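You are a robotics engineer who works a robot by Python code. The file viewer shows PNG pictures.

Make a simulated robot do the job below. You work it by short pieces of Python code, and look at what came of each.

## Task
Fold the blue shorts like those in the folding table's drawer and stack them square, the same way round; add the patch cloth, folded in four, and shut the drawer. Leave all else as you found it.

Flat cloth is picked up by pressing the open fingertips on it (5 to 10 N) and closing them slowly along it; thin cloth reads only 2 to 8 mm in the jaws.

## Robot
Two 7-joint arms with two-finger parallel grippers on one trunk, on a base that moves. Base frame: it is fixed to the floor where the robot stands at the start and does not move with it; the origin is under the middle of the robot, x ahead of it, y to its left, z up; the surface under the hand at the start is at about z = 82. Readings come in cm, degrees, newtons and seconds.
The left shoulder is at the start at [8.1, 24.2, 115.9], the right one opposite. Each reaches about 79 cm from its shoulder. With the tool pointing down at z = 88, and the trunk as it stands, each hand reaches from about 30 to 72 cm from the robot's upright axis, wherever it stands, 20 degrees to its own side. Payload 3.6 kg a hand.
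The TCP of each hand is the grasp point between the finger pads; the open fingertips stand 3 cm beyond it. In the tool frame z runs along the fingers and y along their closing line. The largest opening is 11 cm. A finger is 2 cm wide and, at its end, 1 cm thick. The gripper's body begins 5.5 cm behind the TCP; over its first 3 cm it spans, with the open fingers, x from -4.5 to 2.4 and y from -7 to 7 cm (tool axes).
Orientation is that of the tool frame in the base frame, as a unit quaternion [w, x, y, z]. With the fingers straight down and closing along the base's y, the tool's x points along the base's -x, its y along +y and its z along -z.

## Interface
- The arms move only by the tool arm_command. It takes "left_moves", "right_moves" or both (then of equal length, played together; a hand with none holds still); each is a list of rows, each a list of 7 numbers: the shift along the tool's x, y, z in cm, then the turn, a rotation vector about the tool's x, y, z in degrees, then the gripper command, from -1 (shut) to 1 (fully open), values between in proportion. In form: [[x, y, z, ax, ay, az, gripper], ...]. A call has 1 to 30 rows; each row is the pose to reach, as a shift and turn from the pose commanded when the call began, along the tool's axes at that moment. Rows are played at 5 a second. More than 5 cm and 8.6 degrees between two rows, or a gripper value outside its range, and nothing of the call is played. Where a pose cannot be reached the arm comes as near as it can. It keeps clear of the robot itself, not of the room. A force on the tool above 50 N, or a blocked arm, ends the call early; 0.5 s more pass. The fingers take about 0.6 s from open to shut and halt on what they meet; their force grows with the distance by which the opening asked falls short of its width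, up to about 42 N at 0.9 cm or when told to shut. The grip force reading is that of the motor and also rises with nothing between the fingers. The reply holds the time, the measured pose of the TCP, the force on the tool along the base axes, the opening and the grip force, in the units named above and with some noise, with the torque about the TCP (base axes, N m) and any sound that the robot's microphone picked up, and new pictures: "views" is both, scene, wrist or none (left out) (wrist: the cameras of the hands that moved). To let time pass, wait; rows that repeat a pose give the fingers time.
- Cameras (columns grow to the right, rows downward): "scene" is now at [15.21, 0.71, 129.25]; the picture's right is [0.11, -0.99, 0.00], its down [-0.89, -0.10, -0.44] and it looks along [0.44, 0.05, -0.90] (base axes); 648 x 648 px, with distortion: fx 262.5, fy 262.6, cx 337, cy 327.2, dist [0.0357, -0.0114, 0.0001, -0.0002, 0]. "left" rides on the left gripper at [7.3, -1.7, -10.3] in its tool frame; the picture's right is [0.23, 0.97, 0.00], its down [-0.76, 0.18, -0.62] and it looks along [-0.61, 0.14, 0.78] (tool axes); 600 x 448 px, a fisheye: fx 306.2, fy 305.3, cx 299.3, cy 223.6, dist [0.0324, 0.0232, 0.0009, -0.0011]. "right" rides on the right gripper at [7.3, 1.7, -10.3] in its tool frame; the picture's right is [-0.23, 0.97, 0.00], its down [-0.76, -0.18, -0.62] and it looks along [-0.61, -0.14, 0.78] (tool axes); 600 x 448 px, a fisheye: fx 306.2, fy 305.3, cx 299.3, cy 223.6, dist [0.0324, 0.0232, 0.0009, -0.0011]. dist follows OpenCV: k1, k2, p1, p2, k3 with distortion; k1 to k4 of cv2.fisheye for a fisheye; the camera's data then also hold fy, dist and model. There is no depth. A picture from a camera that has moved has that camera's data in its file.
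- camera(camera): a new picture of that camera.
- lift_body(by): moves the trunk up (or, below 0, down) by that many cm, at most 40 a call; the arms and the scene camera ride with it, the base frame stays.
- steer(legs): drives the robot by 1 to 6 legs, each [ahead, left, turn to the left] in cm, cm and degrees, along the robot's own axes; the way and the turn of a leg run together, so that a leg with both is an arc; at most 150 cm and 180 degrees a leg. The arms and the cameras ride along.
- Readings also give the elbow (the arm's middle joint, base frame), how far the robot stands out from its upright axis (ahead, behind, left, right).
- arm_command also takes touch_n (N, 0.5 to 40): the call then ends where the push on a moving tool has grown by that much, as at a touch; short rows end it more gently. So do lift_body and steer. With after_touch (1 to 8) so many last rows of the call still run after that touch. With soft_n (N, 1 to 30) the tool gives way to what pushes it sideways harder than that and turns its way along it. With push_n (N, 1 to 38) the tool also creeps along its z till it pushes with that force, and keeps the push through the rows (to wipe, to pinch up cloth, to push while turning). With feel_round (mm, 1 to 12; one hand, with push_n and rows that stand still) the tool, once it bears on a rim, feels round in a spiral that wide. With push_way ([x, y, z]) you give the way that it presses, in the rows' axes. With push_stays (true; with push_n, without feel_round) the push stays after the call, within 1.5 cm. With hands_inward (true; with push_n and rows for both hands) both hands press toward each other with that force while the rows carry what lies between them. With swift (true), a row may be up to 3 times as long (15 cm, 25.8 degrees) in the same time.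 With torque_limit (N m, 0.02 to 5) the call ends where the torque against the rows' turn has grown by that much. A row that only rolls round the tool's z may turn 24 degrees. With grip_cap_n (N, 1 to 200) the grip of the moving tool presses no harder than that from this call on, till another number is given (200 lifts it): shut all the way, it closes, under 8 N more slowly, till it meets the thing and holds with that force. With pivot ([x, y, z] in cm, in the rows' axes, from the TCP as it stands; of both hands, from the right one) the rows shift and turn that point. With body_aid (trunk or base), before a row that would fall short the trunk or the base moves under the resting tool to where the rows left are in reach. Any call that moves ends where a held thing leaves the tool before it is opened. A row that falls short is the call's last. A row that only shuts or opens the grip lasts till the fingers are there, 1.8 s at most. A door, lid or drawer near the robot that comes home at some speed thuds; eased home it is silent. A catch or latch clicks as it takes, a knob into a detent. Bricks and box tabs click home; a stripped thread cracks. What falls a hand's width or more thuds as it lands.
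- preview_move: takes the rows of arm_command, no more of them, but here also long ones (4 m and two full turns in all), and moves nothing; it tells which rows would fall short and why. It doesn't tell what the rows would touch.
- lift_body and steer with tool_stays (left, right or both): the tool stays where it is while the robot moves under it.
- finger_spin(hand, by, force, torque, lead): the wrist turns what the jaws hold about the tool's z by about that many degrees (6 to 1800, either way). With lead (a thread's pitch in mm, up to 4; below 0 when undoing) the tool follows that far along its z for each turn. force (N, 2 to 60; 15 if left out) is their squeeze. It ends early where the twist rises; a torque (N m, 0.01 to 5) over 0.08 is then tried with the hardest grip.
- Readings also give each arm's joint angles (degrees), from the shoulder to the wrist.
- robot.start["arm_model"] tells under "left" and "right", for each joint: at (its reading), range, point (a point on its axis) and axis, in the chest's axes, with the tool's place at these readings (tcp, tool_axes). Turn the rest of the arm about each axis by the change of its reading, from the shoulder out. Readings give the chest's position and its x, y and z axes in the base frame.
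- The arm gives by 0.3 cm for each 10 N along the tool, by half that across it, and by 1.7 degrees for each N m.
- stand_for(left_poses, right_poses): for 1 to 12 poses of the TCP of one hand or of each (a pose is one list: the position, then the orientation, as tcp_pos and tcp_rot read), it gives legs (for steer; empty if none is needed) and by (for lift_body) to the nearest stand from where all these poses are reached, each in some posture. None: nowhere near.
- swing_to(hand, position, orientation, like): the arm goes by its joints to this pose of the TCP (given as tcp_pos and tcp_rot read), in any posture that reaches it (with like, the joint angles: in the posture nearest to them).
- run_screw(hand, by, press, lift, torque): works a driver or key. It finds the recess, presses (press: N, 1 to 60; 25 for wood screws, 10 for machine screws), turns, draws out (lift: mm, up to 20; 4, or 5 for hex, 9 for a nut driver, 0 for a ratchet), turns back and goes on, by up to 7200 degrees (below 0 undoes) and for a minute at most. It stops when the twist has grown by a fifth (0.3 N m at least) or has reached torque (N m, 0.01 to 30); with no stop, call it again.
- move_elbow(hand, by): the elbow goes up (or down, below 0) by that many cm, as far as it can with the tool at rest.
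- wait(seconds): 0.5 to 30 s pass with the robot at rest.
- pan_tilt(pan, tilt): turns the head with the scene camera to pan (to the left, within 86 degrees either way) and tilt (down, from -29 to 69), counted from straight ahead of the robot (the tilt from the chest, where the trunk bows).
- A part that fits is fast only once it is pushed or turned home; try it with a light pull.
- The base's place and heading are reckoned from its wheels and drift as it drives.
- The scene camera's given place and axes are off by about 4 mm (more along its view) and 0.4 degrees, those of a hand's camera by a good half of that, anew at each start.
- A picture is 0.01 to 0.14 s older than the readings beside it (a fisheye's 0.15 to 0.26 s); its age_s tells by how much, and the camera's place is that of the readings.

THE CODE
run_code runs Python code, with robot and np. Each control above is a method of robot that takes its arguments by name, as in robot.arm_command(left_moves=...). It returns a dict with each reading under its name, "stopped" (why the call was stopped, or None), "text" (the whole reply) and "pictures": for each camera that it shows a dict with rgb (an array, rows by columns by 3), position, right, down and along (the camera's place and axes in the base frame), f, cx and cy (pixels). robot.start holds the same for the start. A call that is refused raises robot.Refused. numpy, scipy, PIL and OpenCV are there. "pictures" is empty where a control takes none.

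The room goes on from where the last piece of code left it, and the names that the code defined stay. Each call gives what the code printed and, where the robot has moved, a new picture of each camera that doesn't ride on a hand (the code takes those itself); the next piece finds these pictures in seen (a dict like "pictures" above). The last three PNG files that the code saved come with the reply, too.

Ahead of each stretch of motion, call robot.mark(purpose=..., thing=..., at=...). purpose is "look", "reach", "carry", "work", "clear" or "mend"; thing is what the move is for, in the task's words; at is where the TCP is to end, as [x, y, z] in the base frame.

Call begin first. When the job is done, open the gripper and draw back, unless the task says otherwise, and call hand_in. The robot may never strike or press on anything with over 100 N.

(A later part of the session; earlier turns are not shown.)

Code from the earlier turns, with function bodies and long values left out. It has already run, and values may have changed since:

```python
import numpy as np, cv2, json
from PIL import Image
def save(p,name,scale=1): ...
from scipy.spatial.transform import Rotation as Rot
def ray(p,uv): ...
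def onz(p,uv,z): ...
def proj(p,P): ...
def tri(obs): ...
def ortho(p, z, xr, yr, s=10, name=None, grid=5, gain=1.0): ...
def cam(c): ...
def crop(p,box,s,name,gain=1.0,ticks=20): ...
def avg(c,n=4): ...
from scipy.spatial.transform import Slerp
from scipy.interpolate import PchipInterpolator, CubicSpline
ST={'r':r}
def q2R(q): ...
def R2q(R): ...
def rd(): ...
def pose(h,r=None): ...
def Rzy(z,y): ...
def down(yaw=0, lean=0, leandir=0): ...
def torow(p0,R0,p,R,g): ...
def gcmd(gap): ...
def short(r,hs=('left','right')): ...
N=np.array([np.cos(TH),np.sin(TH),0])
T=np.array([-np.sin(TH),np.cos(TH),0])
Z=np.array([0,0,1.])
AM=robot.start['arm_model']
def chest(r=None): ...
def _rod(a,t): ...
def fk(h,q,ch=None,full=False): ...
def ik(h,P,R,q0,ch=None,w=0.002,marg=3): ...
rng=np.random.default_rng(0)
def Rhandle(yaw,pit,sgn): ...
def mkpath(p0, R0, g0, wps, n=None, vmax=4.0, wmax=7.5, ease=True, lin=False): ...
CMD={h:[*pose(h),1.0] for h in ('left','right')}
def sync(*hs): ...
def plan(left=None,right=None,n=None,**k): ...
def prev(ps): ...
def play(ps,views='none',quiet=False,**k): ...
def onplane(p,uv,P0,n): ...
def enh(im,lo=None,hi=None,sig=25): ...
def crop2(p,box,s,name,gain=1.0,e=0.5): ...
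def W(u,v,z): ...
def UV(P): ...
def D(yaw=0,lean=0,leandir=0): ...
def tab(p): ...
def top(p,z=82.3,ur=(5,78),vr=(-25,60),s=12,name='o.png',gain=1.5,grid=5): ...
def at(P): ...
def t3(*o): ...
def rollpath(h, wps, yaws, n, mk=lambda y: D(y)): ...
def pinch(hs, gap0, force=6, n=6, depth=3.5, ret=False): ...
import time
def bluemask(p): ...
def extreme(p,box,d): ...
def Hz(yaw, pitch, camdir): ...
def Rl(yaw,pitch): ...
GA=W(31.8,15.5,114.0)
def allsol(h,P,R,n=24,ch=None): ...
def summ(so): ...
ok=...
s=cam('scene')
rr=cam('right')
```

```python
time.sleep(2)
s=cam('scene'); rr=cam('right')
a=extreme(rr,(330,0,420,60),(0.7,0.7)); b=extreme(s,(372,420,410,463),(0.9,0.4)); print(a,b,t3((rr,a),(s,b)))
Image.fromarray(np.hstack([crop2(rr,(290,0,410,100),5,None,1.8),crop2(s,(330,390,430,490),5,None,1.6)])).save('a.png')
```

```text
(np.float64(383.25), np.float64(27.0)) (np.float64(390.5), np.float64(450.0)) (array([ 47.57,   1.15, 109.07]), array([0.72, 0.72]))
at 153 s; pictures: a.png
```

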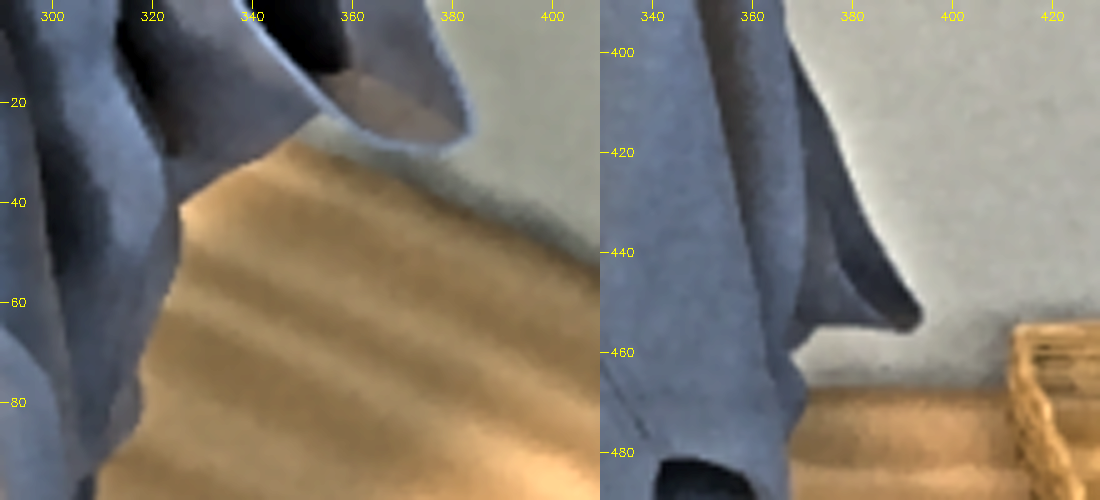

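```python
print(t3((rr,(377,29)),(s,(392,455))),t3((rr,(346,28)),(s,(372,455))))
RA=Hz(55,22,(0,0,1)); za=RA.apply([0,0,1]); GA=W(46.5,2,111)
ps=plan(right=[(GA-8*za,RA,gcmd(7))],vmax=2.5); t=prev(ps);print(t)
robot.mark(purpose="reach",thing="blue shorts' other waist corner",at=at(GA))
if 'every row' in t:
    r=play(ps); time.sleep(1)
    s2=cam('scene'); rr2=cam('right')
    crop2(s2,(320,380,480,540),5,'b.png',1.6); crop2(rr2,(120,0,480,300),3,'a.png',1.8)
```

```text
(array([ 46.29,   1.21, 109.33]), array([0.4, 0.4])) (array([ 48.47,   4.62, 106.96]), array([0.95, 0.95]))
every row is in reach
t 154.3 stopped: None base [-13.31, 13.2, -4.3] chest [-9.85, 13.12, 124.15]
  right [41.75, -6.96, 114.26] [-0.239, 0.75, 0.355, 0.505] F [0.0, -0.1, 0.5] gap 7.07 gf 0.1 J [45.6, 33.9, -19.1, 104.5, -125.1, 75.2, -42.6] elb [8.0, -29.11, 105.41]
  >> right joints allow a turn about the tool's z of: [240.0, -140.0]
at 155 s; pictures: scene, b.png, a.png
```

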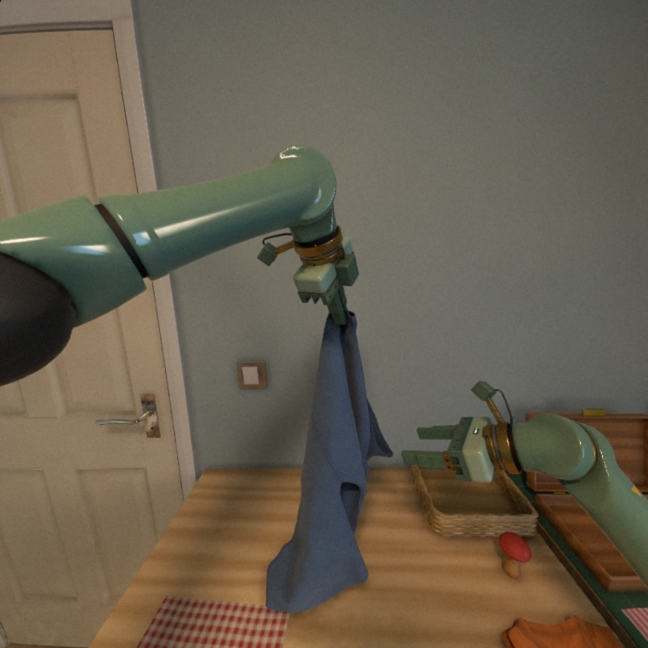

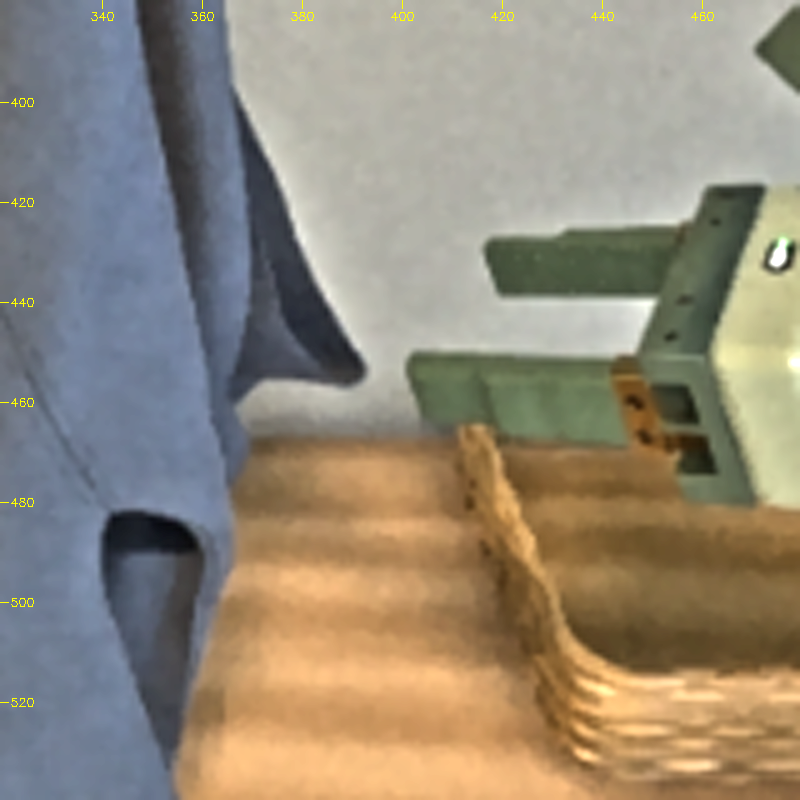

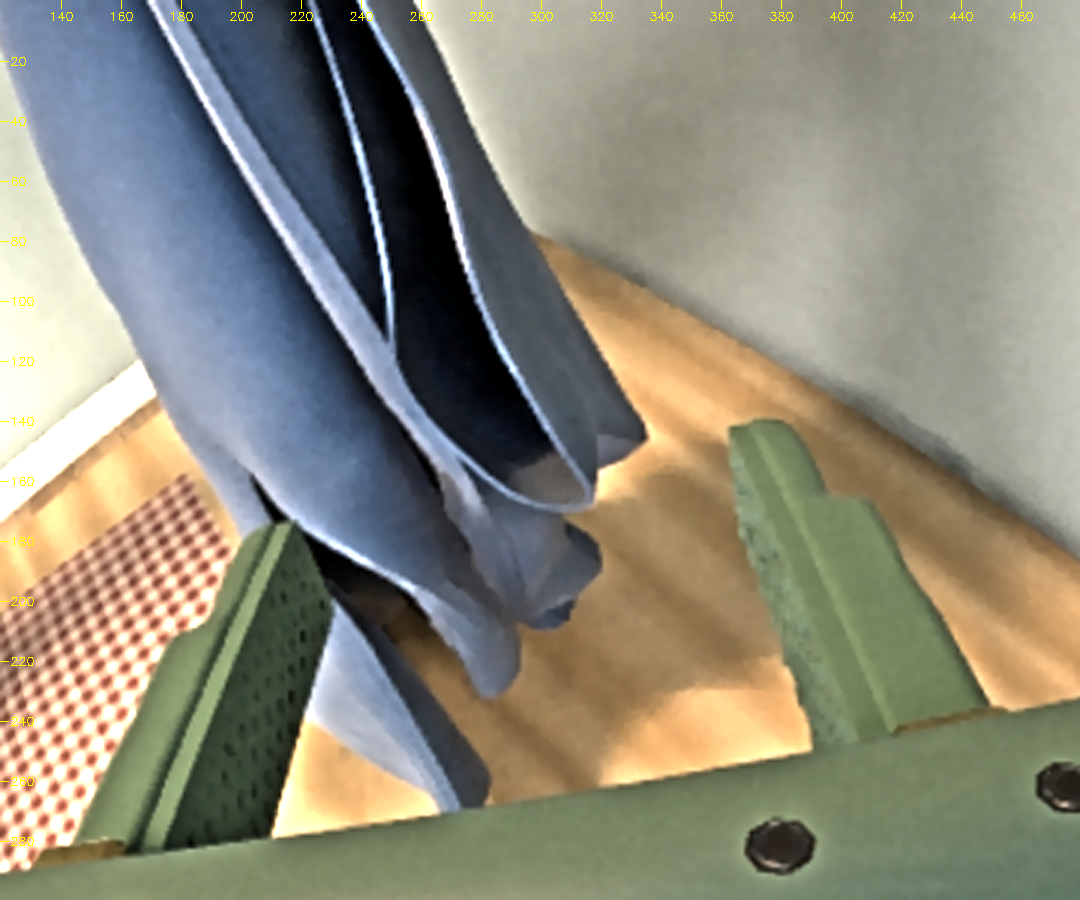

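```python
print(t3((rr,(381,27)),(rr2,(315,168))),t3((s2,(392,454)),(rr2,(315,168))))
print(t3((rr,(355,24)),(rr2,(268,149))),t3((s2,(378,446)),(rr2,(262,143))))
A=W(46.6,1.5,109)
p,R=pose('right'); print('A in tool',R.inv().apply(A-p))
print(UV(onplane(rr2,[(315,168),(252,122),(262,143),(280,100),(296,132)],A,RA.apply([0,0,1]))))
```

```text
(array([ 46.35,   0.97, 109.05]), array([0.03, 0.03])) (array([ 46.51,   1.02, 109.46]), array([0.41, 0.41]))
(array([ 44.23,   2.4 , 110.93]), array([0.6, 0.6])) (array([ 45.01,   3.91, 111.87]), array([0.8, 0.8]))
A in tool [-2.21  0.44  8.55]
[[ 46.55   1.3  108.53]
 [ 44.83   4.46 112.5 ]
 [ 44.65   3.86 111.02]
 [ 46.77   3.55 113.39]
 [ 46.64   2.57 111.22]]
at 155 s; pictures: none, as the robot has not moved
```

```python
GA=W(45.8,2.4,110.7); RA=Hz(55,20,(-0.15,0.15,1)); za=RA.apply([0,0,1])
ps=plan(right=[(GA-4*za,RA,gcmd(6.5)),(GA,RA,gcmd(6))],vmax=2.0)
ps['right']+=[(GA,RA,gcmd(4)),(GA,RA,gcmd(2)),(GA,RA,-1),(GA,RA,-1)]
t=prev(ps);print(t)
robot.mark(purpose="reach",thing="blue shorts' other waist corner",at=at(GA))
if 'every row' in t:
    r=play(ps); print(r['left_finger_gap'],r['left_grasp_force'])
    s2=cam('scene'); rr2=cam('right')
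    crop2(s2,(320,380,480,540),5,'b.png',1.6); crop2(rr2,(120,0,480,300),3,'a.png',1.8)
```

```text
every row is in reach
t 158.0 stopped: None base [-13.3, 13.2, -4.3] chest [-9.83, 13.09, 124.09]
  right [45.79, -0.7, 110.95] [-0.19, 0.698, 0.43, 0.54] F [0.0, -0.1, 0.7] gap 0.33 gf 41.8 J [48.0, 24.3, -26.1, 95.2, -128.7, 66.8, -55.2] elb [10.7, -24.32, 104.22]
  >> right joints allow a turn about the tool's z of: [250.0, -130.0]
0.37 10.9
at 158 s; pictures: scene, b.png, a.png
```

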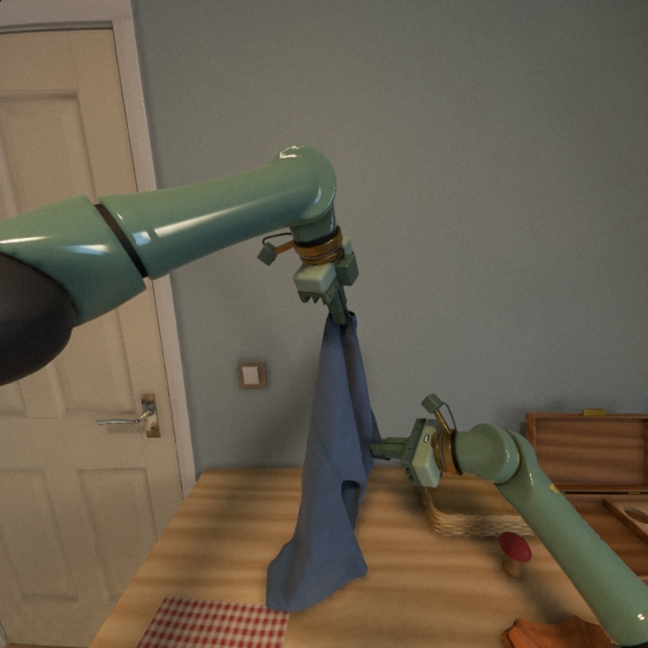

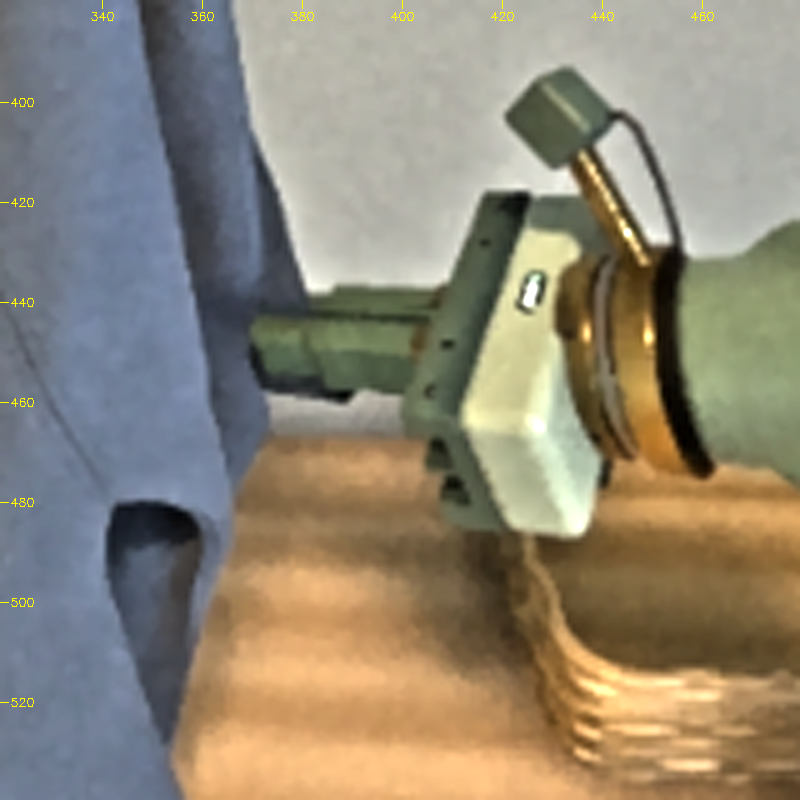

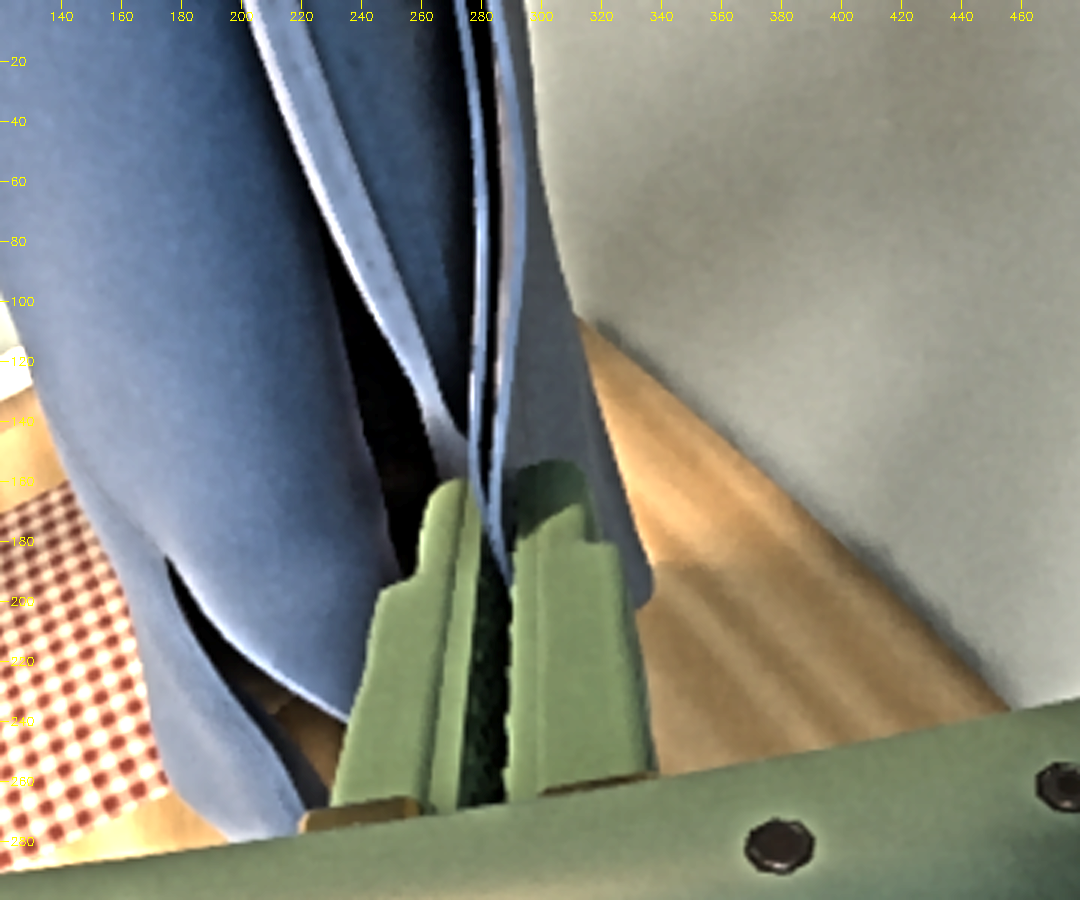

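```python
def pin(h,d=1.5): return CMD[h][0]+CMD[h][1].apply([0,0,d])
print(UV(pin('left')),UV(pin('right')))
ok=None
for yl,ln in ((100,45),(115,45),(125,40)):
    Rl1=D((242+yl)/2,40,-12); Rl2=D(yl,ln,0)
    Rr2=D(-90,ln,0); Rr1=Slerp([0,1],Rot.concatenate([CMD['right'][1],Rr2]))(0.5)
    f=lambda P,R:(P-R.apply([0,0,1.5]),R,-1)
    wl=[f(W(47,17.3,135.5),Rl1),f(W(49,21.5,127),Rl2)]
    wr=[f(W(47.5,-1.7,116.5),Rr1),f(W(49,-5.5,127),Rr2)]
    ps=plan(left=wl,right=wr,vmax=2.5); t=prev(ps)
    d=[np.linalg.norm(a[0]+a[1].apply([0,0,1.5])-b[0]-b[1].apply([0,0,1.5])) for a,b in zip(ps['left'],ps['right'])]
    print(yl,len(d),np.round([min(d),max(d)],1),t[:300])
    if 'every row' in t and ok is None: ok=ps
```

```text
[ 45.78  11.14 137.77] [ 46.61   3.55 110.19]
100 20 [25.9 28.6] every row is in reach
115 18 [25.9 28.6] every row is in reach
125 17 [25.8 28.6] every row is in reach
at 158 s; pictures: scene
```

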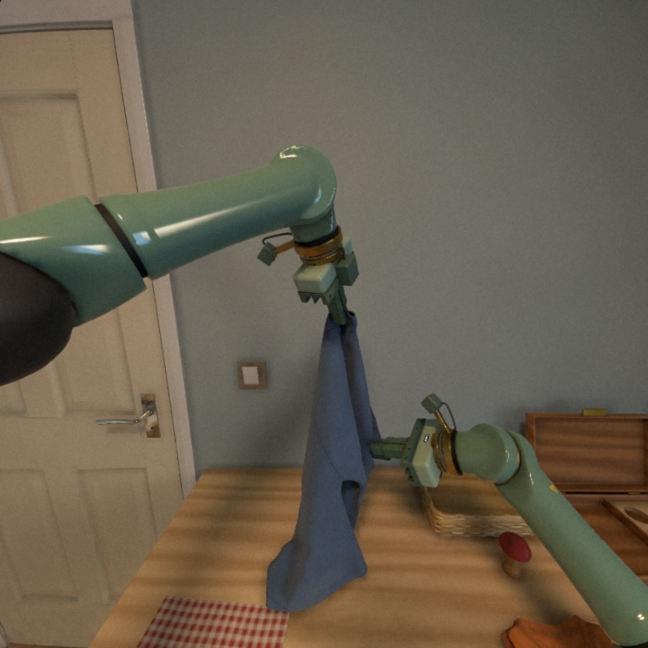

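```python
robot.mark(purpose="work",thing="blue shorts",at=at(ok['left'][-1][0]))
r=play(ok); time.sleep(2)
s=cam('scene'); crop2(s,(170,220,520,640),2.5,'b.png',1.6)
l=cam('left'); rr=cam('right'); Image.fromarray(np.hstack([crop2(l,(0,0,600,330),1.2,None,1.8),crop2(rr,(0,0,600,330),1.2,None,1.8)])).save('a.png')
```

```text
t 162.5 stopped: None base [-13.3, 13.2, -4.3] chest [-9.83, 13.09, 124.1]
  left [49.39, 18.0, 128.19] [-0.233, 0.686, -0.62, 0.302] F [1.3, -3.3, -0.2] gap 0.37 gf 11.1 J [116.0, 21.5, -86.5, 82.1, 97.5, -97.4, -168.6] elb [22.6, 43.69, 134.41]
  right [47.3, -8.75, 128.24] [0.277, 0.678, 0.629, 0.261] F [0.5, 2.7, -1.7] gap 0.33 gf 42.0 J [109.9, 33.3, -77.3, 88.1, -146.5, 101.2, -68.0] elb [15.79, -27.78, 131.21]
  >> left joints allow a turn about the tool's z of: [0.0, -360.0]
  >> right joints allow a turn about the tool's z of: [250.0, -120.0]
at 163 s; pictures: scene, b.png, a.png
```

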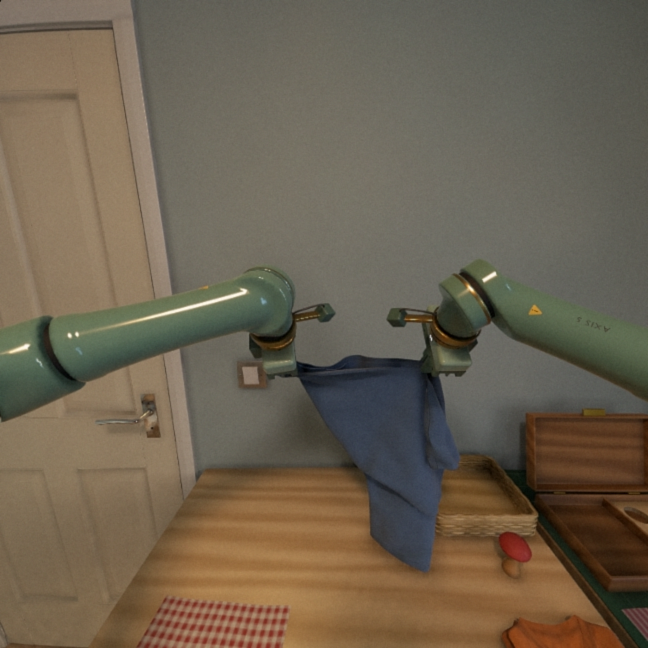

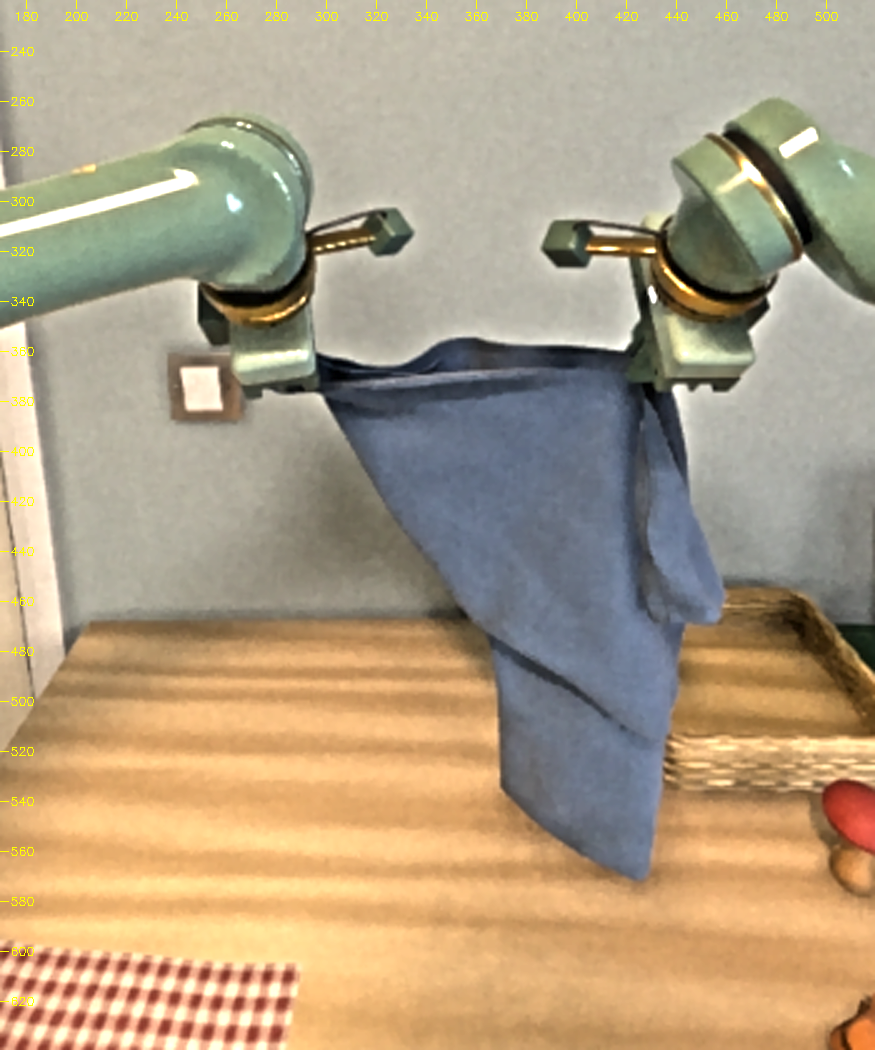

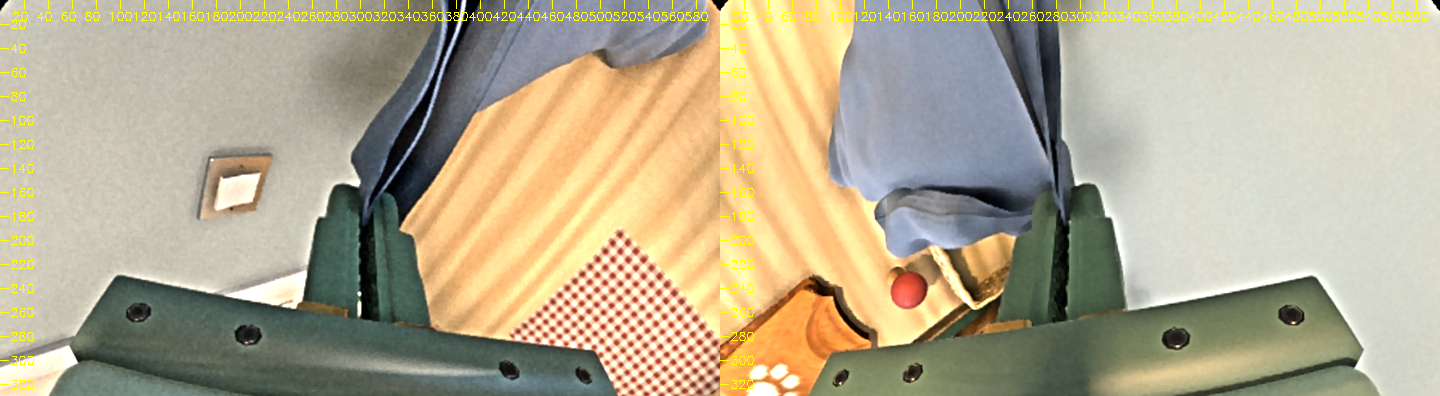

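```python
p,R,g=CMD['right']
robot.mark(purpose="mend",thing="blue shorts",at=at(p-3*T))
r=play({'right':[(p-T*0.4*(i+1),R,-1) for i in range(8)]},grip_cap_n=5,touch_n=6); short(r,['left'])
s=cam('scene'); crop2(s,(170,220,520,640),2.5,'b.png',1.6)
l=cam('left'); rr=cam('right'); Image.fromarray(np.hstack([crop2(l,(150,0,500,300),2,None,1.8),crop2(rr,(60,0,410,300),2,None,1.8)])).save('a.png')
```

```text
t 165.4 stopped: None base [-13.3, 13.2, -4.3] chest [-9.83, 13.09, 124.1]
  right [47.12, -11.96, 128.26] [0.278, 0.677, 0.629, 0.261] F [0.1, 0.5, -1.0] gap 0.37 gf 6.3 J [109.5, 37.5, -76.8, 89.0, -144.9, 99.8, -70.6] elb [14.51, -29.69, 130.8]
  >> right joints allow a turn about the tool's z of: [250.0, -110.0]
t 165.4 stopped: None base [-13.3, 13.2, -4.3] chest [-9.83, 13.09, 124.1]
  left [49.38, 18.09, 128.18] [-0.233, 0.688, -0.618, 0.301] F [1.0, -0.6, -1.3] gap 0.37 gf 11.0 J [116.0, 21.5, -86.6, 82.1, 97.7, -97.6, -168.4] elb [22.6, 43.69, 134.41]
  >> right joints allow a turn about the tool's z of: [250.0, -110.0]
at 167 s; pictures: scene, b.png, a.png
```

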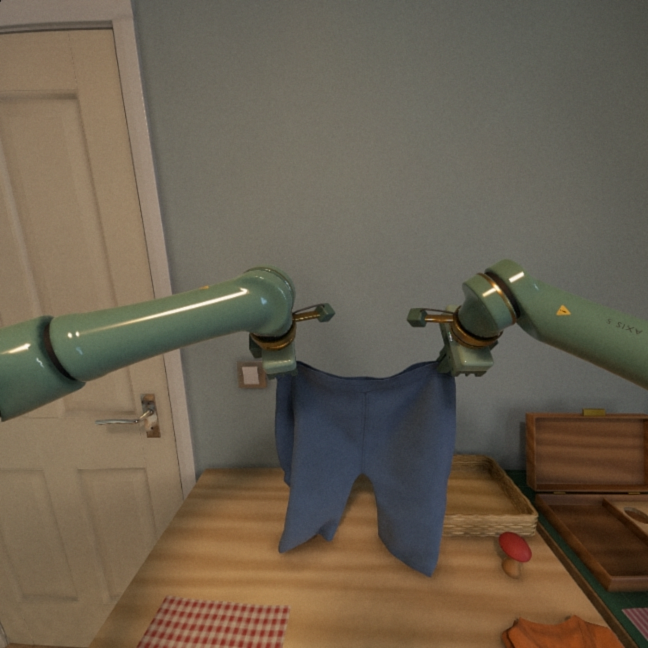

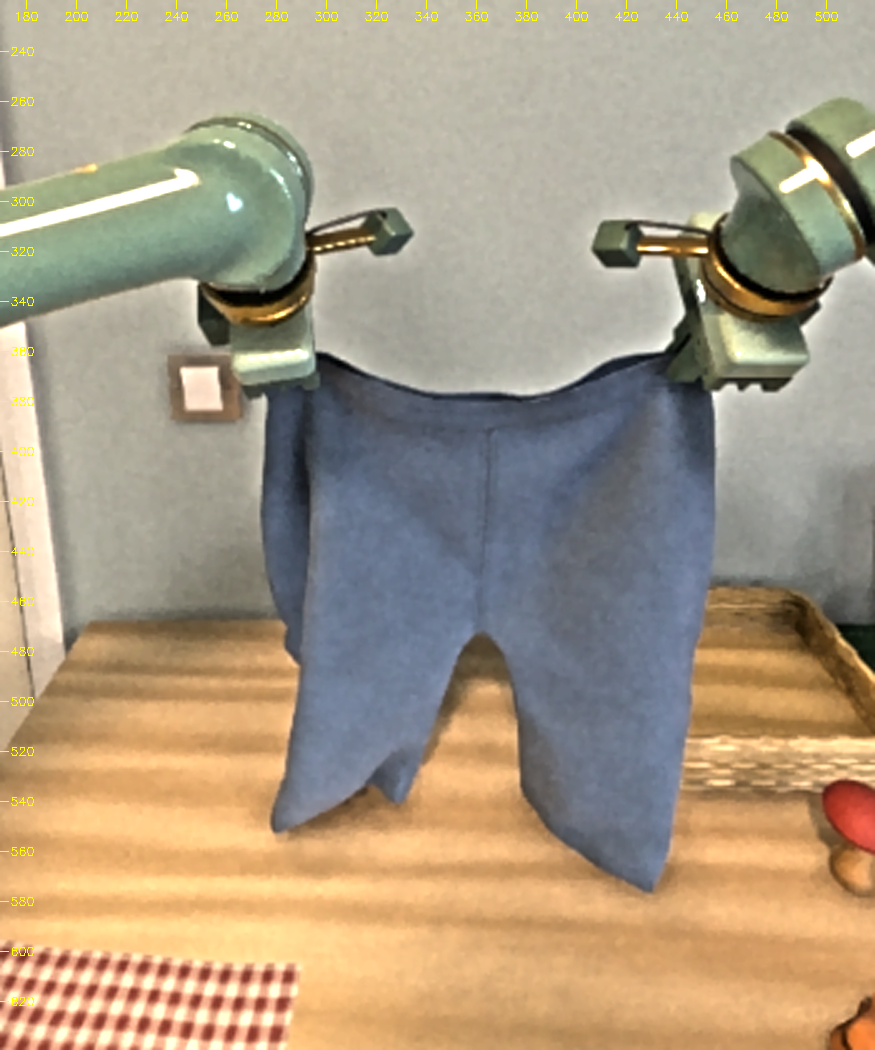

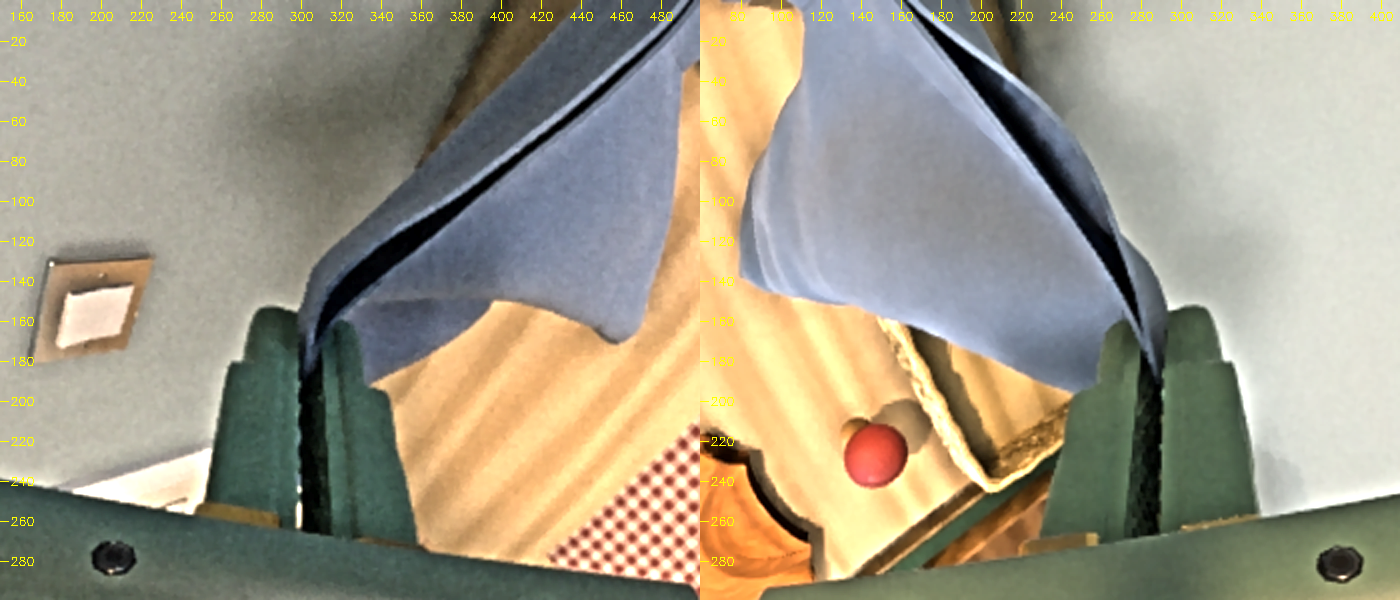

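```python
pl,Rl_,_=CMD['left']; pr,Rr_,_=CMD['right']
robot.mark(purpose="work",thing="blue shorts",at=at(pl+4*Z+5*T))
ps=plan(left=[(pl+4*Z+4.5*T,Rl_,-1)],right=[(pr+4*Z+2.5*T,Rr_,-1)],vmax=1.5); t=prev(ps);print(t)
if 'every row' in t:
    r=play(ps,grip_cap_n=200)
    pl,Rl_,_=CMD['left']
    r=play({'left':[(pl+T*0.3*(i+1),Rl_,-1) for i in range(12)]},touch_n=2.5); short(r,['right'])
    print(np.linalg.norm(pin('left')-pin('right')))
    time.sleep(1)
    s=cam('scene'); crop2(s,(170,220,520,640),2.5,'b.png',1.6)
```

```text
every row is in reach
t 168.4 stopped: None base [-13.3, 13.2, -4.3] chest [-9.83, 13.08, 124.1]
  left [49.71, 22.51, 132.22] [-0.23, 0.688, -0.619, 0.301] F [0.9, -3.7, -1.6] gap 0.37 gf 11.2 J [107.6, 23.4, -65.7, 80.3, 96.8, -114.4, -172.5] elb [23.29, 44.91, 131.09]
  right [47.28, -9.41, 132.24] [0.277, 0.678, 0.629, 0.261] F [0.4, 3.4, -1.2] gap 0.3 gf 41.6 J [114.6, 32.0, -77.3, 83.0, -143.6, 103.3, -72.9] elb [15.41, -27.2, 133.48]
  >> left joints allow a turn about the tool's z of: [0.0, -350.0]
  >> right joints allow a turn about the tool's z of: [250.0, -110.0]
t 169.8 stopped: stopped in row 4 (left hand): the force on the tool changed by as much as was asked; the commanded pose now lies on the row's line, as far along as the tool got base [-13.31, 13.2, -4.3] chest [-9.92, 13.11, 124.46]
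  left [49.68, 22.92, 132.22] [-0.232, 0.687, -0.619, 0.302] F [-0.1, -3.8, -1.2] gap 0.37 gf 10.9 J [103.5, 22.6, -60.0, 81.1, 94.5, -118.6, -172.3] elb [23.69, 44.51, 129.68]
  >> left joints allow a turn about the tool's z of: [0.0, -340.0]
  >> stopped in row 4 (left hand): the force on the tool changed by as much as was asked; the commanded pose now lies on the row's line, as far along as the tool got
t 169.8 stopped: stopped in row 4 (left hand): the force on the tool changed by as much as was asked; the commanded pose now lies on the row's line, as far along as the tool got base [-13.31, 13.2, -4.3] chest [-9.92, 13.11, 124.46]
  right [47.21, -9.12, 132.26] [0.274, 0.677, 0.631, 0.261] F [0.3, 3.7, -1.1] gap 0.3 gf 42.0 J [114.0, 31.9, -77.2, 83.2, -143.5, 103.0, -72.6] elb [15.52, -27.12, 133.69]
  >> left joints allow a turn about the tool's z of: [0.0, -340.0]
  >> stopped in row 4 (left hand): the force on the tool changed by as much as was asked; the commanded pose now lies on the row's line, as far along as the tool got
32.52105476320588
at 171 s; pictures: scene, b.png
```

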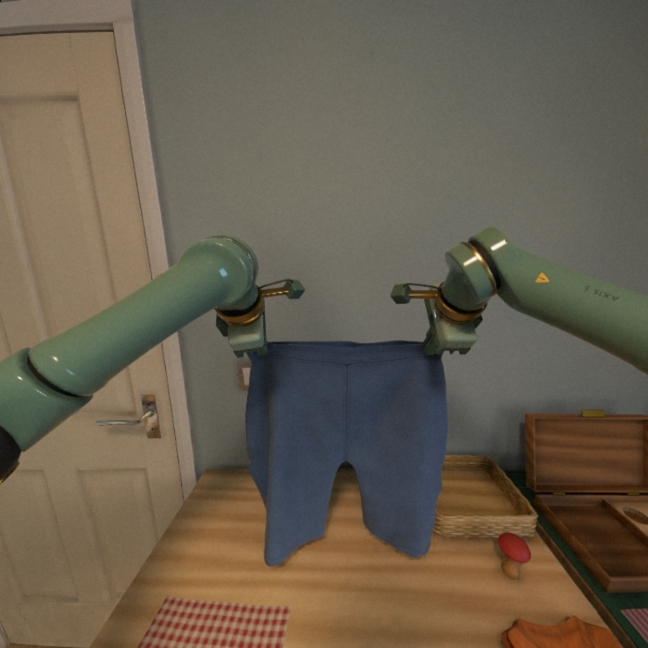

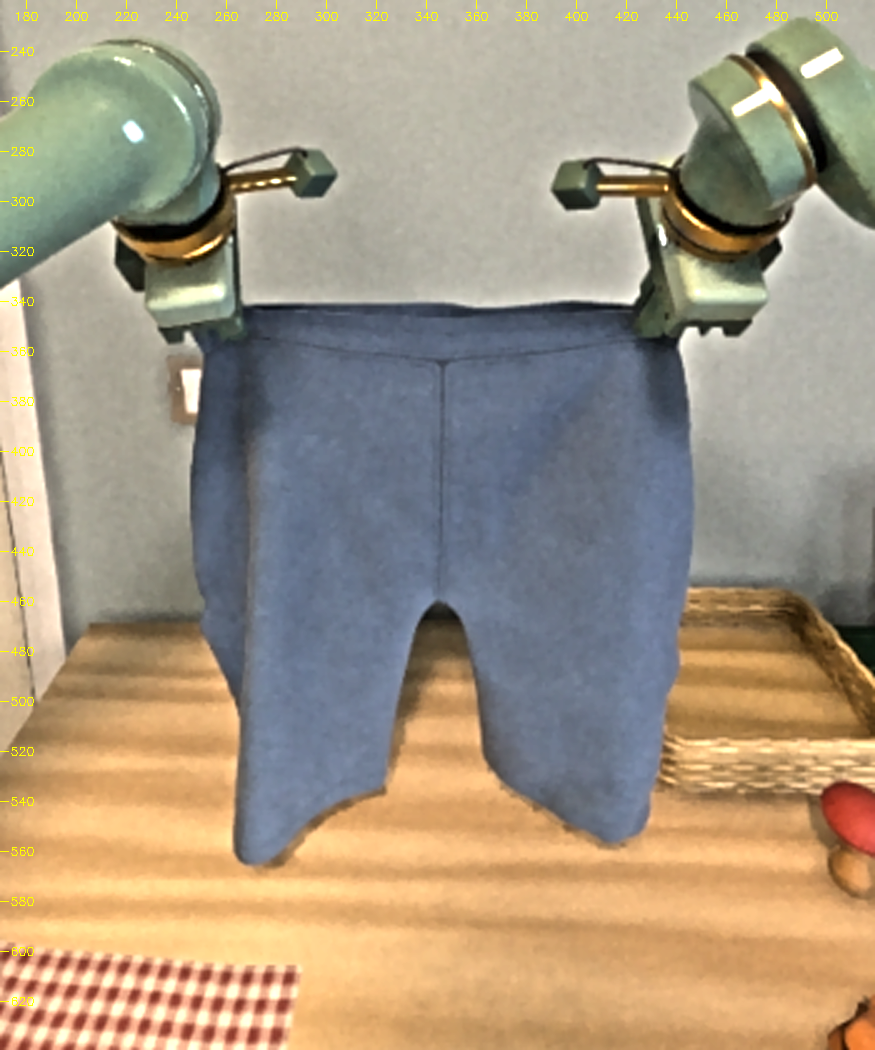

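```python
s=cam('scene');l=cam('left');rr=cam('right')
print(UV(onplane(s,[(345,460),(323,536),(364,520),(346,346),(346,365)],W(48.5,0,0),N)))
print(UV(pin('left')),UV(pin('right')))
Image.fromarray(np.hstack([crop2(l,(150,0,600,300),2,None,1.8),crop2(rr,(0,0,450,300),2,None,1.8)])).save('a.png')
f=lambda P,R:(P-R.apply([0,0,1.5]),R,-1)
Yc=18; hw=16.0
def laypath(yl,lnL,lnR,ldR):
    pts=[(62,131),(54,125),(46,117.5),(30,101.5),(18,89),(14,84.8)]
    wl=[f(W(u,Yc+hw,z),D(y,a,0)) for (u,z),a,y in zip(pts,lnL,yl)]
    wr=[f(W(u,Yc-hw,z),D(-90,a,b)) for (u,z),a,b in zip(pts,lnR,ldR)]
    return wl,wr
for yl in ([125,122,118,110,100,100],):
  for lnR,ldR in (([58,50,42,25,10,5],[0]*6),([58,50,42,28,22,22],[0,0,10,30,50,60])):
    wl,wr=laypath(yl,[58,52,46,38,30,30],lnR,ldR)
    ps=plan(left=wl,right=wr,vmax=3.0,n=30); print(len(ps['left']),prev(ps))
```

```text
[[ 48.5   10.44 107.22]
 [ 48.5   15.16  88.52]
 [ 48.5    6.25  92.6 ]
 [ 48.5   10.4  131.6 ]
 [ 48.5   10.37 127.82]]
[ 49.02  26.32 131.16] [ 49.   -6.2 131. ]
40 left hand would fall short: row 1, 2, 3, 4, 5, 6, 7, 8, 26, 27 (row 1: joint 7 at its end (1 is at the shoulder); short by 1.7 cm and 2.0 degrees; another posture of the arm reaches the last pose; with body_aid the robot looks for a place from which the rows are in reach)
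40 left hand would fall short: row 1, 2, 3, 4, 5, 6, 7, 8, 26, 27 (row 1: joint 7 at its end (1 is at the shoulder); short by 1.7 cm and 2.0 degrees; another posture of the arm reaches the last pose; with body_aid the robot looks for a place from which the rows are in reach)
right hand would fall short: row 29, 30 (row 29: joint 5 at its end (1 is at the shoulder); short by 1.7 cm and 1.0 degrees; another posture of the arm reaches the last pose; with body_aid the robot looks for a place from which the rows are in reach)
at 172 s; pictures: scene, a.png
```

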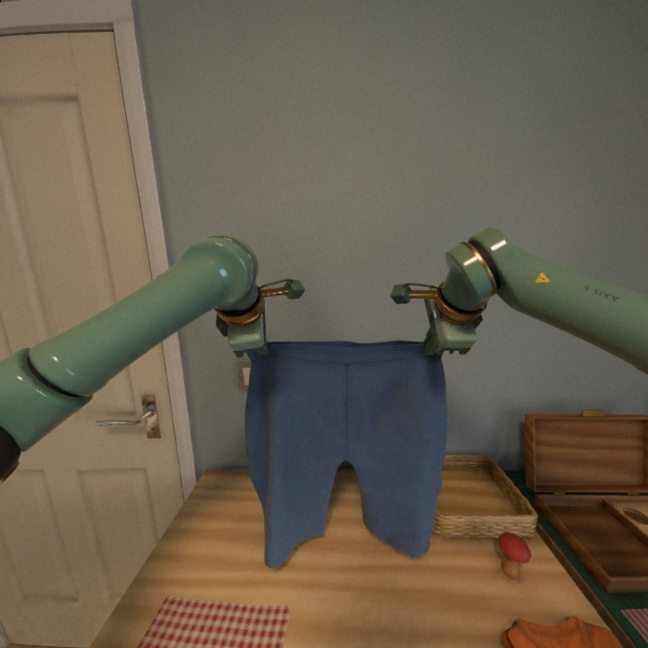

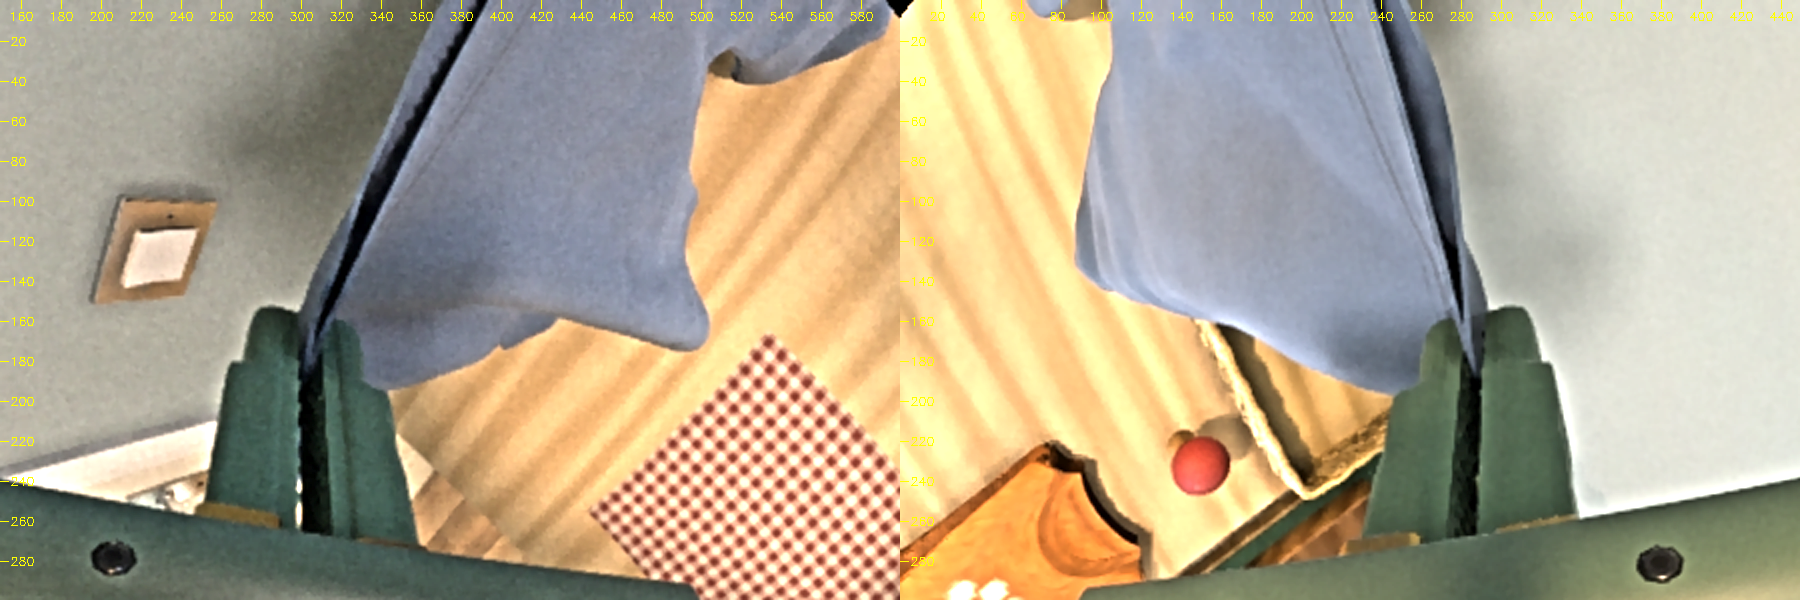

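```python
print(t3((s,(272,568)),(l,(501,173))),t3((s,(250,468)),(l,(400,173))),t3((s,(420,558)),(rr,(90,135))),t3((s,(323,536)),(l,(503,40))),t3((s,(364,522)),(l,(522,38))))
```

```text
(array([42.81, 24.94, 87.85]), array([0.02, 0.02])) (array([ 53.48,  31.94, 101.38]), array([0.02, 0.02])) (array([44.73, -4.69, 87.63]), array([0.23, 0.23])) (array([52.45, 11.2 , 87.38]), array([4.68, 4.68])) (array([51.91,  5.53, 88.45]), array([0.3, 0.3]))
at 172 s; pictures: none, as the robot has not moved
```

```python
pts=[(53,130.5),(62,128.5),(54,123.5),(46,116),(30,100.5),(18,88.5),(14,84.8)]
def laypath(yl,lnL,lnR,ldR,ldL=[0]*7):
    c=[13,Yc,Yc,Yc,Yc,Yc,Yc]
    wl=[f(W(u,cc+hw,z),D(y,a,b)) for (u,z),a,y,cc,b in zip(pts,lnL,yl,c,ldL)]
    wr=[f(W(u,cc-hw,z),D(-90,a,b)) for (u,z),a,b,cc in zip(pts,lnR,ldR,c)]
    return wl,wr
def plan2(wl,wr,steps):
    # both hands pass their waypoints at the same rows
    out={}
    s=np.r_[0,np.cumsum(steps)]; t=np.arange(1,s[-1]+1)
    for h,w in (('left',wl),('right',wr)):
        if not w: continue
        P=np.array([CMD[h][0]]+[x[0] for x in w]); Rs=Rot.concatenate([CMD[h][1]]+[x[1] for x in w]); G=[CMD[h][2]]+[x[2] for x in w]
        pp=PchipInterpolator(s,P)(t); rr_=Slerp(s,Rs)(t); gg=np.interp(t,s,G)
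        out[h]=[(pp[i],rr_[i],gg[i]) for i in range(len(t))]
        dp=np.linalg.norm(np.diff(np.vstack([P[:1],pp]),axis=0),axis=1).max(); ra=Rot.concatenate([CMD[h][1]]+[rr_[i] for i in range(len(t))])
        da=np.degrees((ra[:-1].inv()*ra[1:]).magnitude()).max()
        if dp>5 or da>8.6: print('TOO FAST',h,round(dp,1),round(da,1))
    return out
cands=[]
for yl,lnL in (([122,130,128,125,120,115,110],[48,56,50,45,35,28,28]),([122,132,130,128,125,125,120],[48,56,48,40,28,20,20]),([122,132,130,128,115,105,100],[48,56,52,48,42,36,36])):
    wl,wr=laypath(yl,lnL,[50,58,50,42,25,12,8],[0,0,0,0,0,20,30])
    ps=plan2(wl,wr,[4,4,3,3,7,6,3]); t=prev(ps); print(len(ps['left']),t); cands.append((ps,t))
```

```text
30 left hand would fall short: row 7, 8 (row 7: joint 7 at its end (1 is at the shoulder); short by 0.9 cm and 1.0 degrees; another posture of the arm reaches the last pose; with body_aid the robot looks for a place from which the rows are in reach)
30 every row is in reach
30 left hand would fall short: row 25, 26 (row 25: joint 4 at its end (1 is at the shoulder); short by 1.9 cm and 1.0 degrees; another posture of the arm reaches the last pose; with body_aid the robot looks for a place from which the rows are in reach)
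at 172 s; pictures: scene
```

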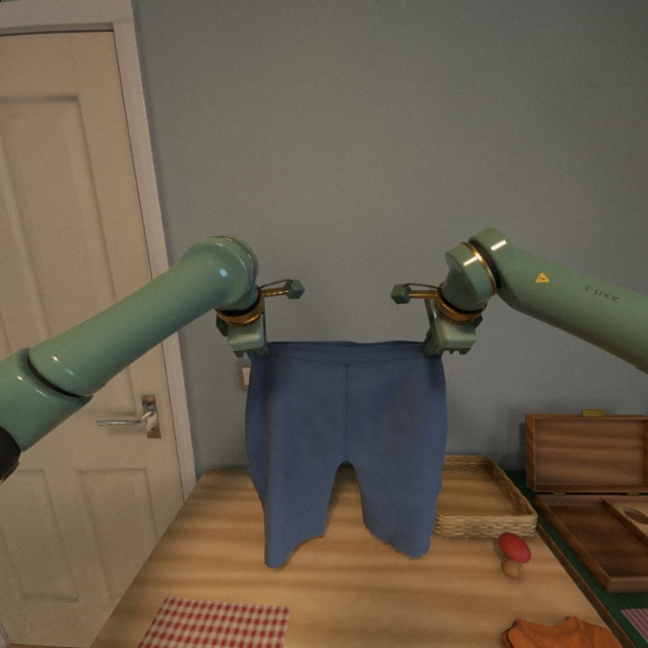

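```python
ps=cands[1][0]
robot.mark(purpose="work",thing="blue shorts",at=at(ps['left'][-1][0]))
r=robot.pan_tilt(pan=0,tilt=54); ST['r']=r
r=play({h:v[:15] for h,v in ps.items()})
s=cam('scene'); crop2(s,(120,60,540,480),2.4,'b.png',1.6)
l=cam('left');rr=cam('right')
Image.fromarray(np.hstack([crop2(l,(0,0,600,300),1.5,None,1.8),crop2(rr,(0,0,600,300),1.5,None,1.8)])).save('a.png')
```

```text
t 177.9 stopped: None base [-13.3, 13.2, -4.3] chest [-9.85, 13.13, 124.2]
  left [44.97, 31.01, 114.99] [-0.136, 0.832, -0.445, 0.302] F [0.3, -1.8, -0.9] gap 0.37 gf 10.7 J [112.5, 47.3, -100.6, 108.1, 90.1, -83.4, -141.6] elb [17.79, 56.29, 130.2]
  right [42.32, -0.55, 115.09] [0.244, 0.687, 0.642, 0.235] F [0.4, 1.8, -0.5] gap 0.3 gf 41.8 J [107.2, 29.2, -93.6, 103.3, -146.6, 94.2, -40.8] elb [17.42, -25.9, 129.51]
  >> left joints allow a turn about the tool's z of: [30.0, -310.0]
  >> right joints allow a turn about the tool's z of: [230.0, -160.0]
at 179 s; pictures: scene, b.png, a.png
```

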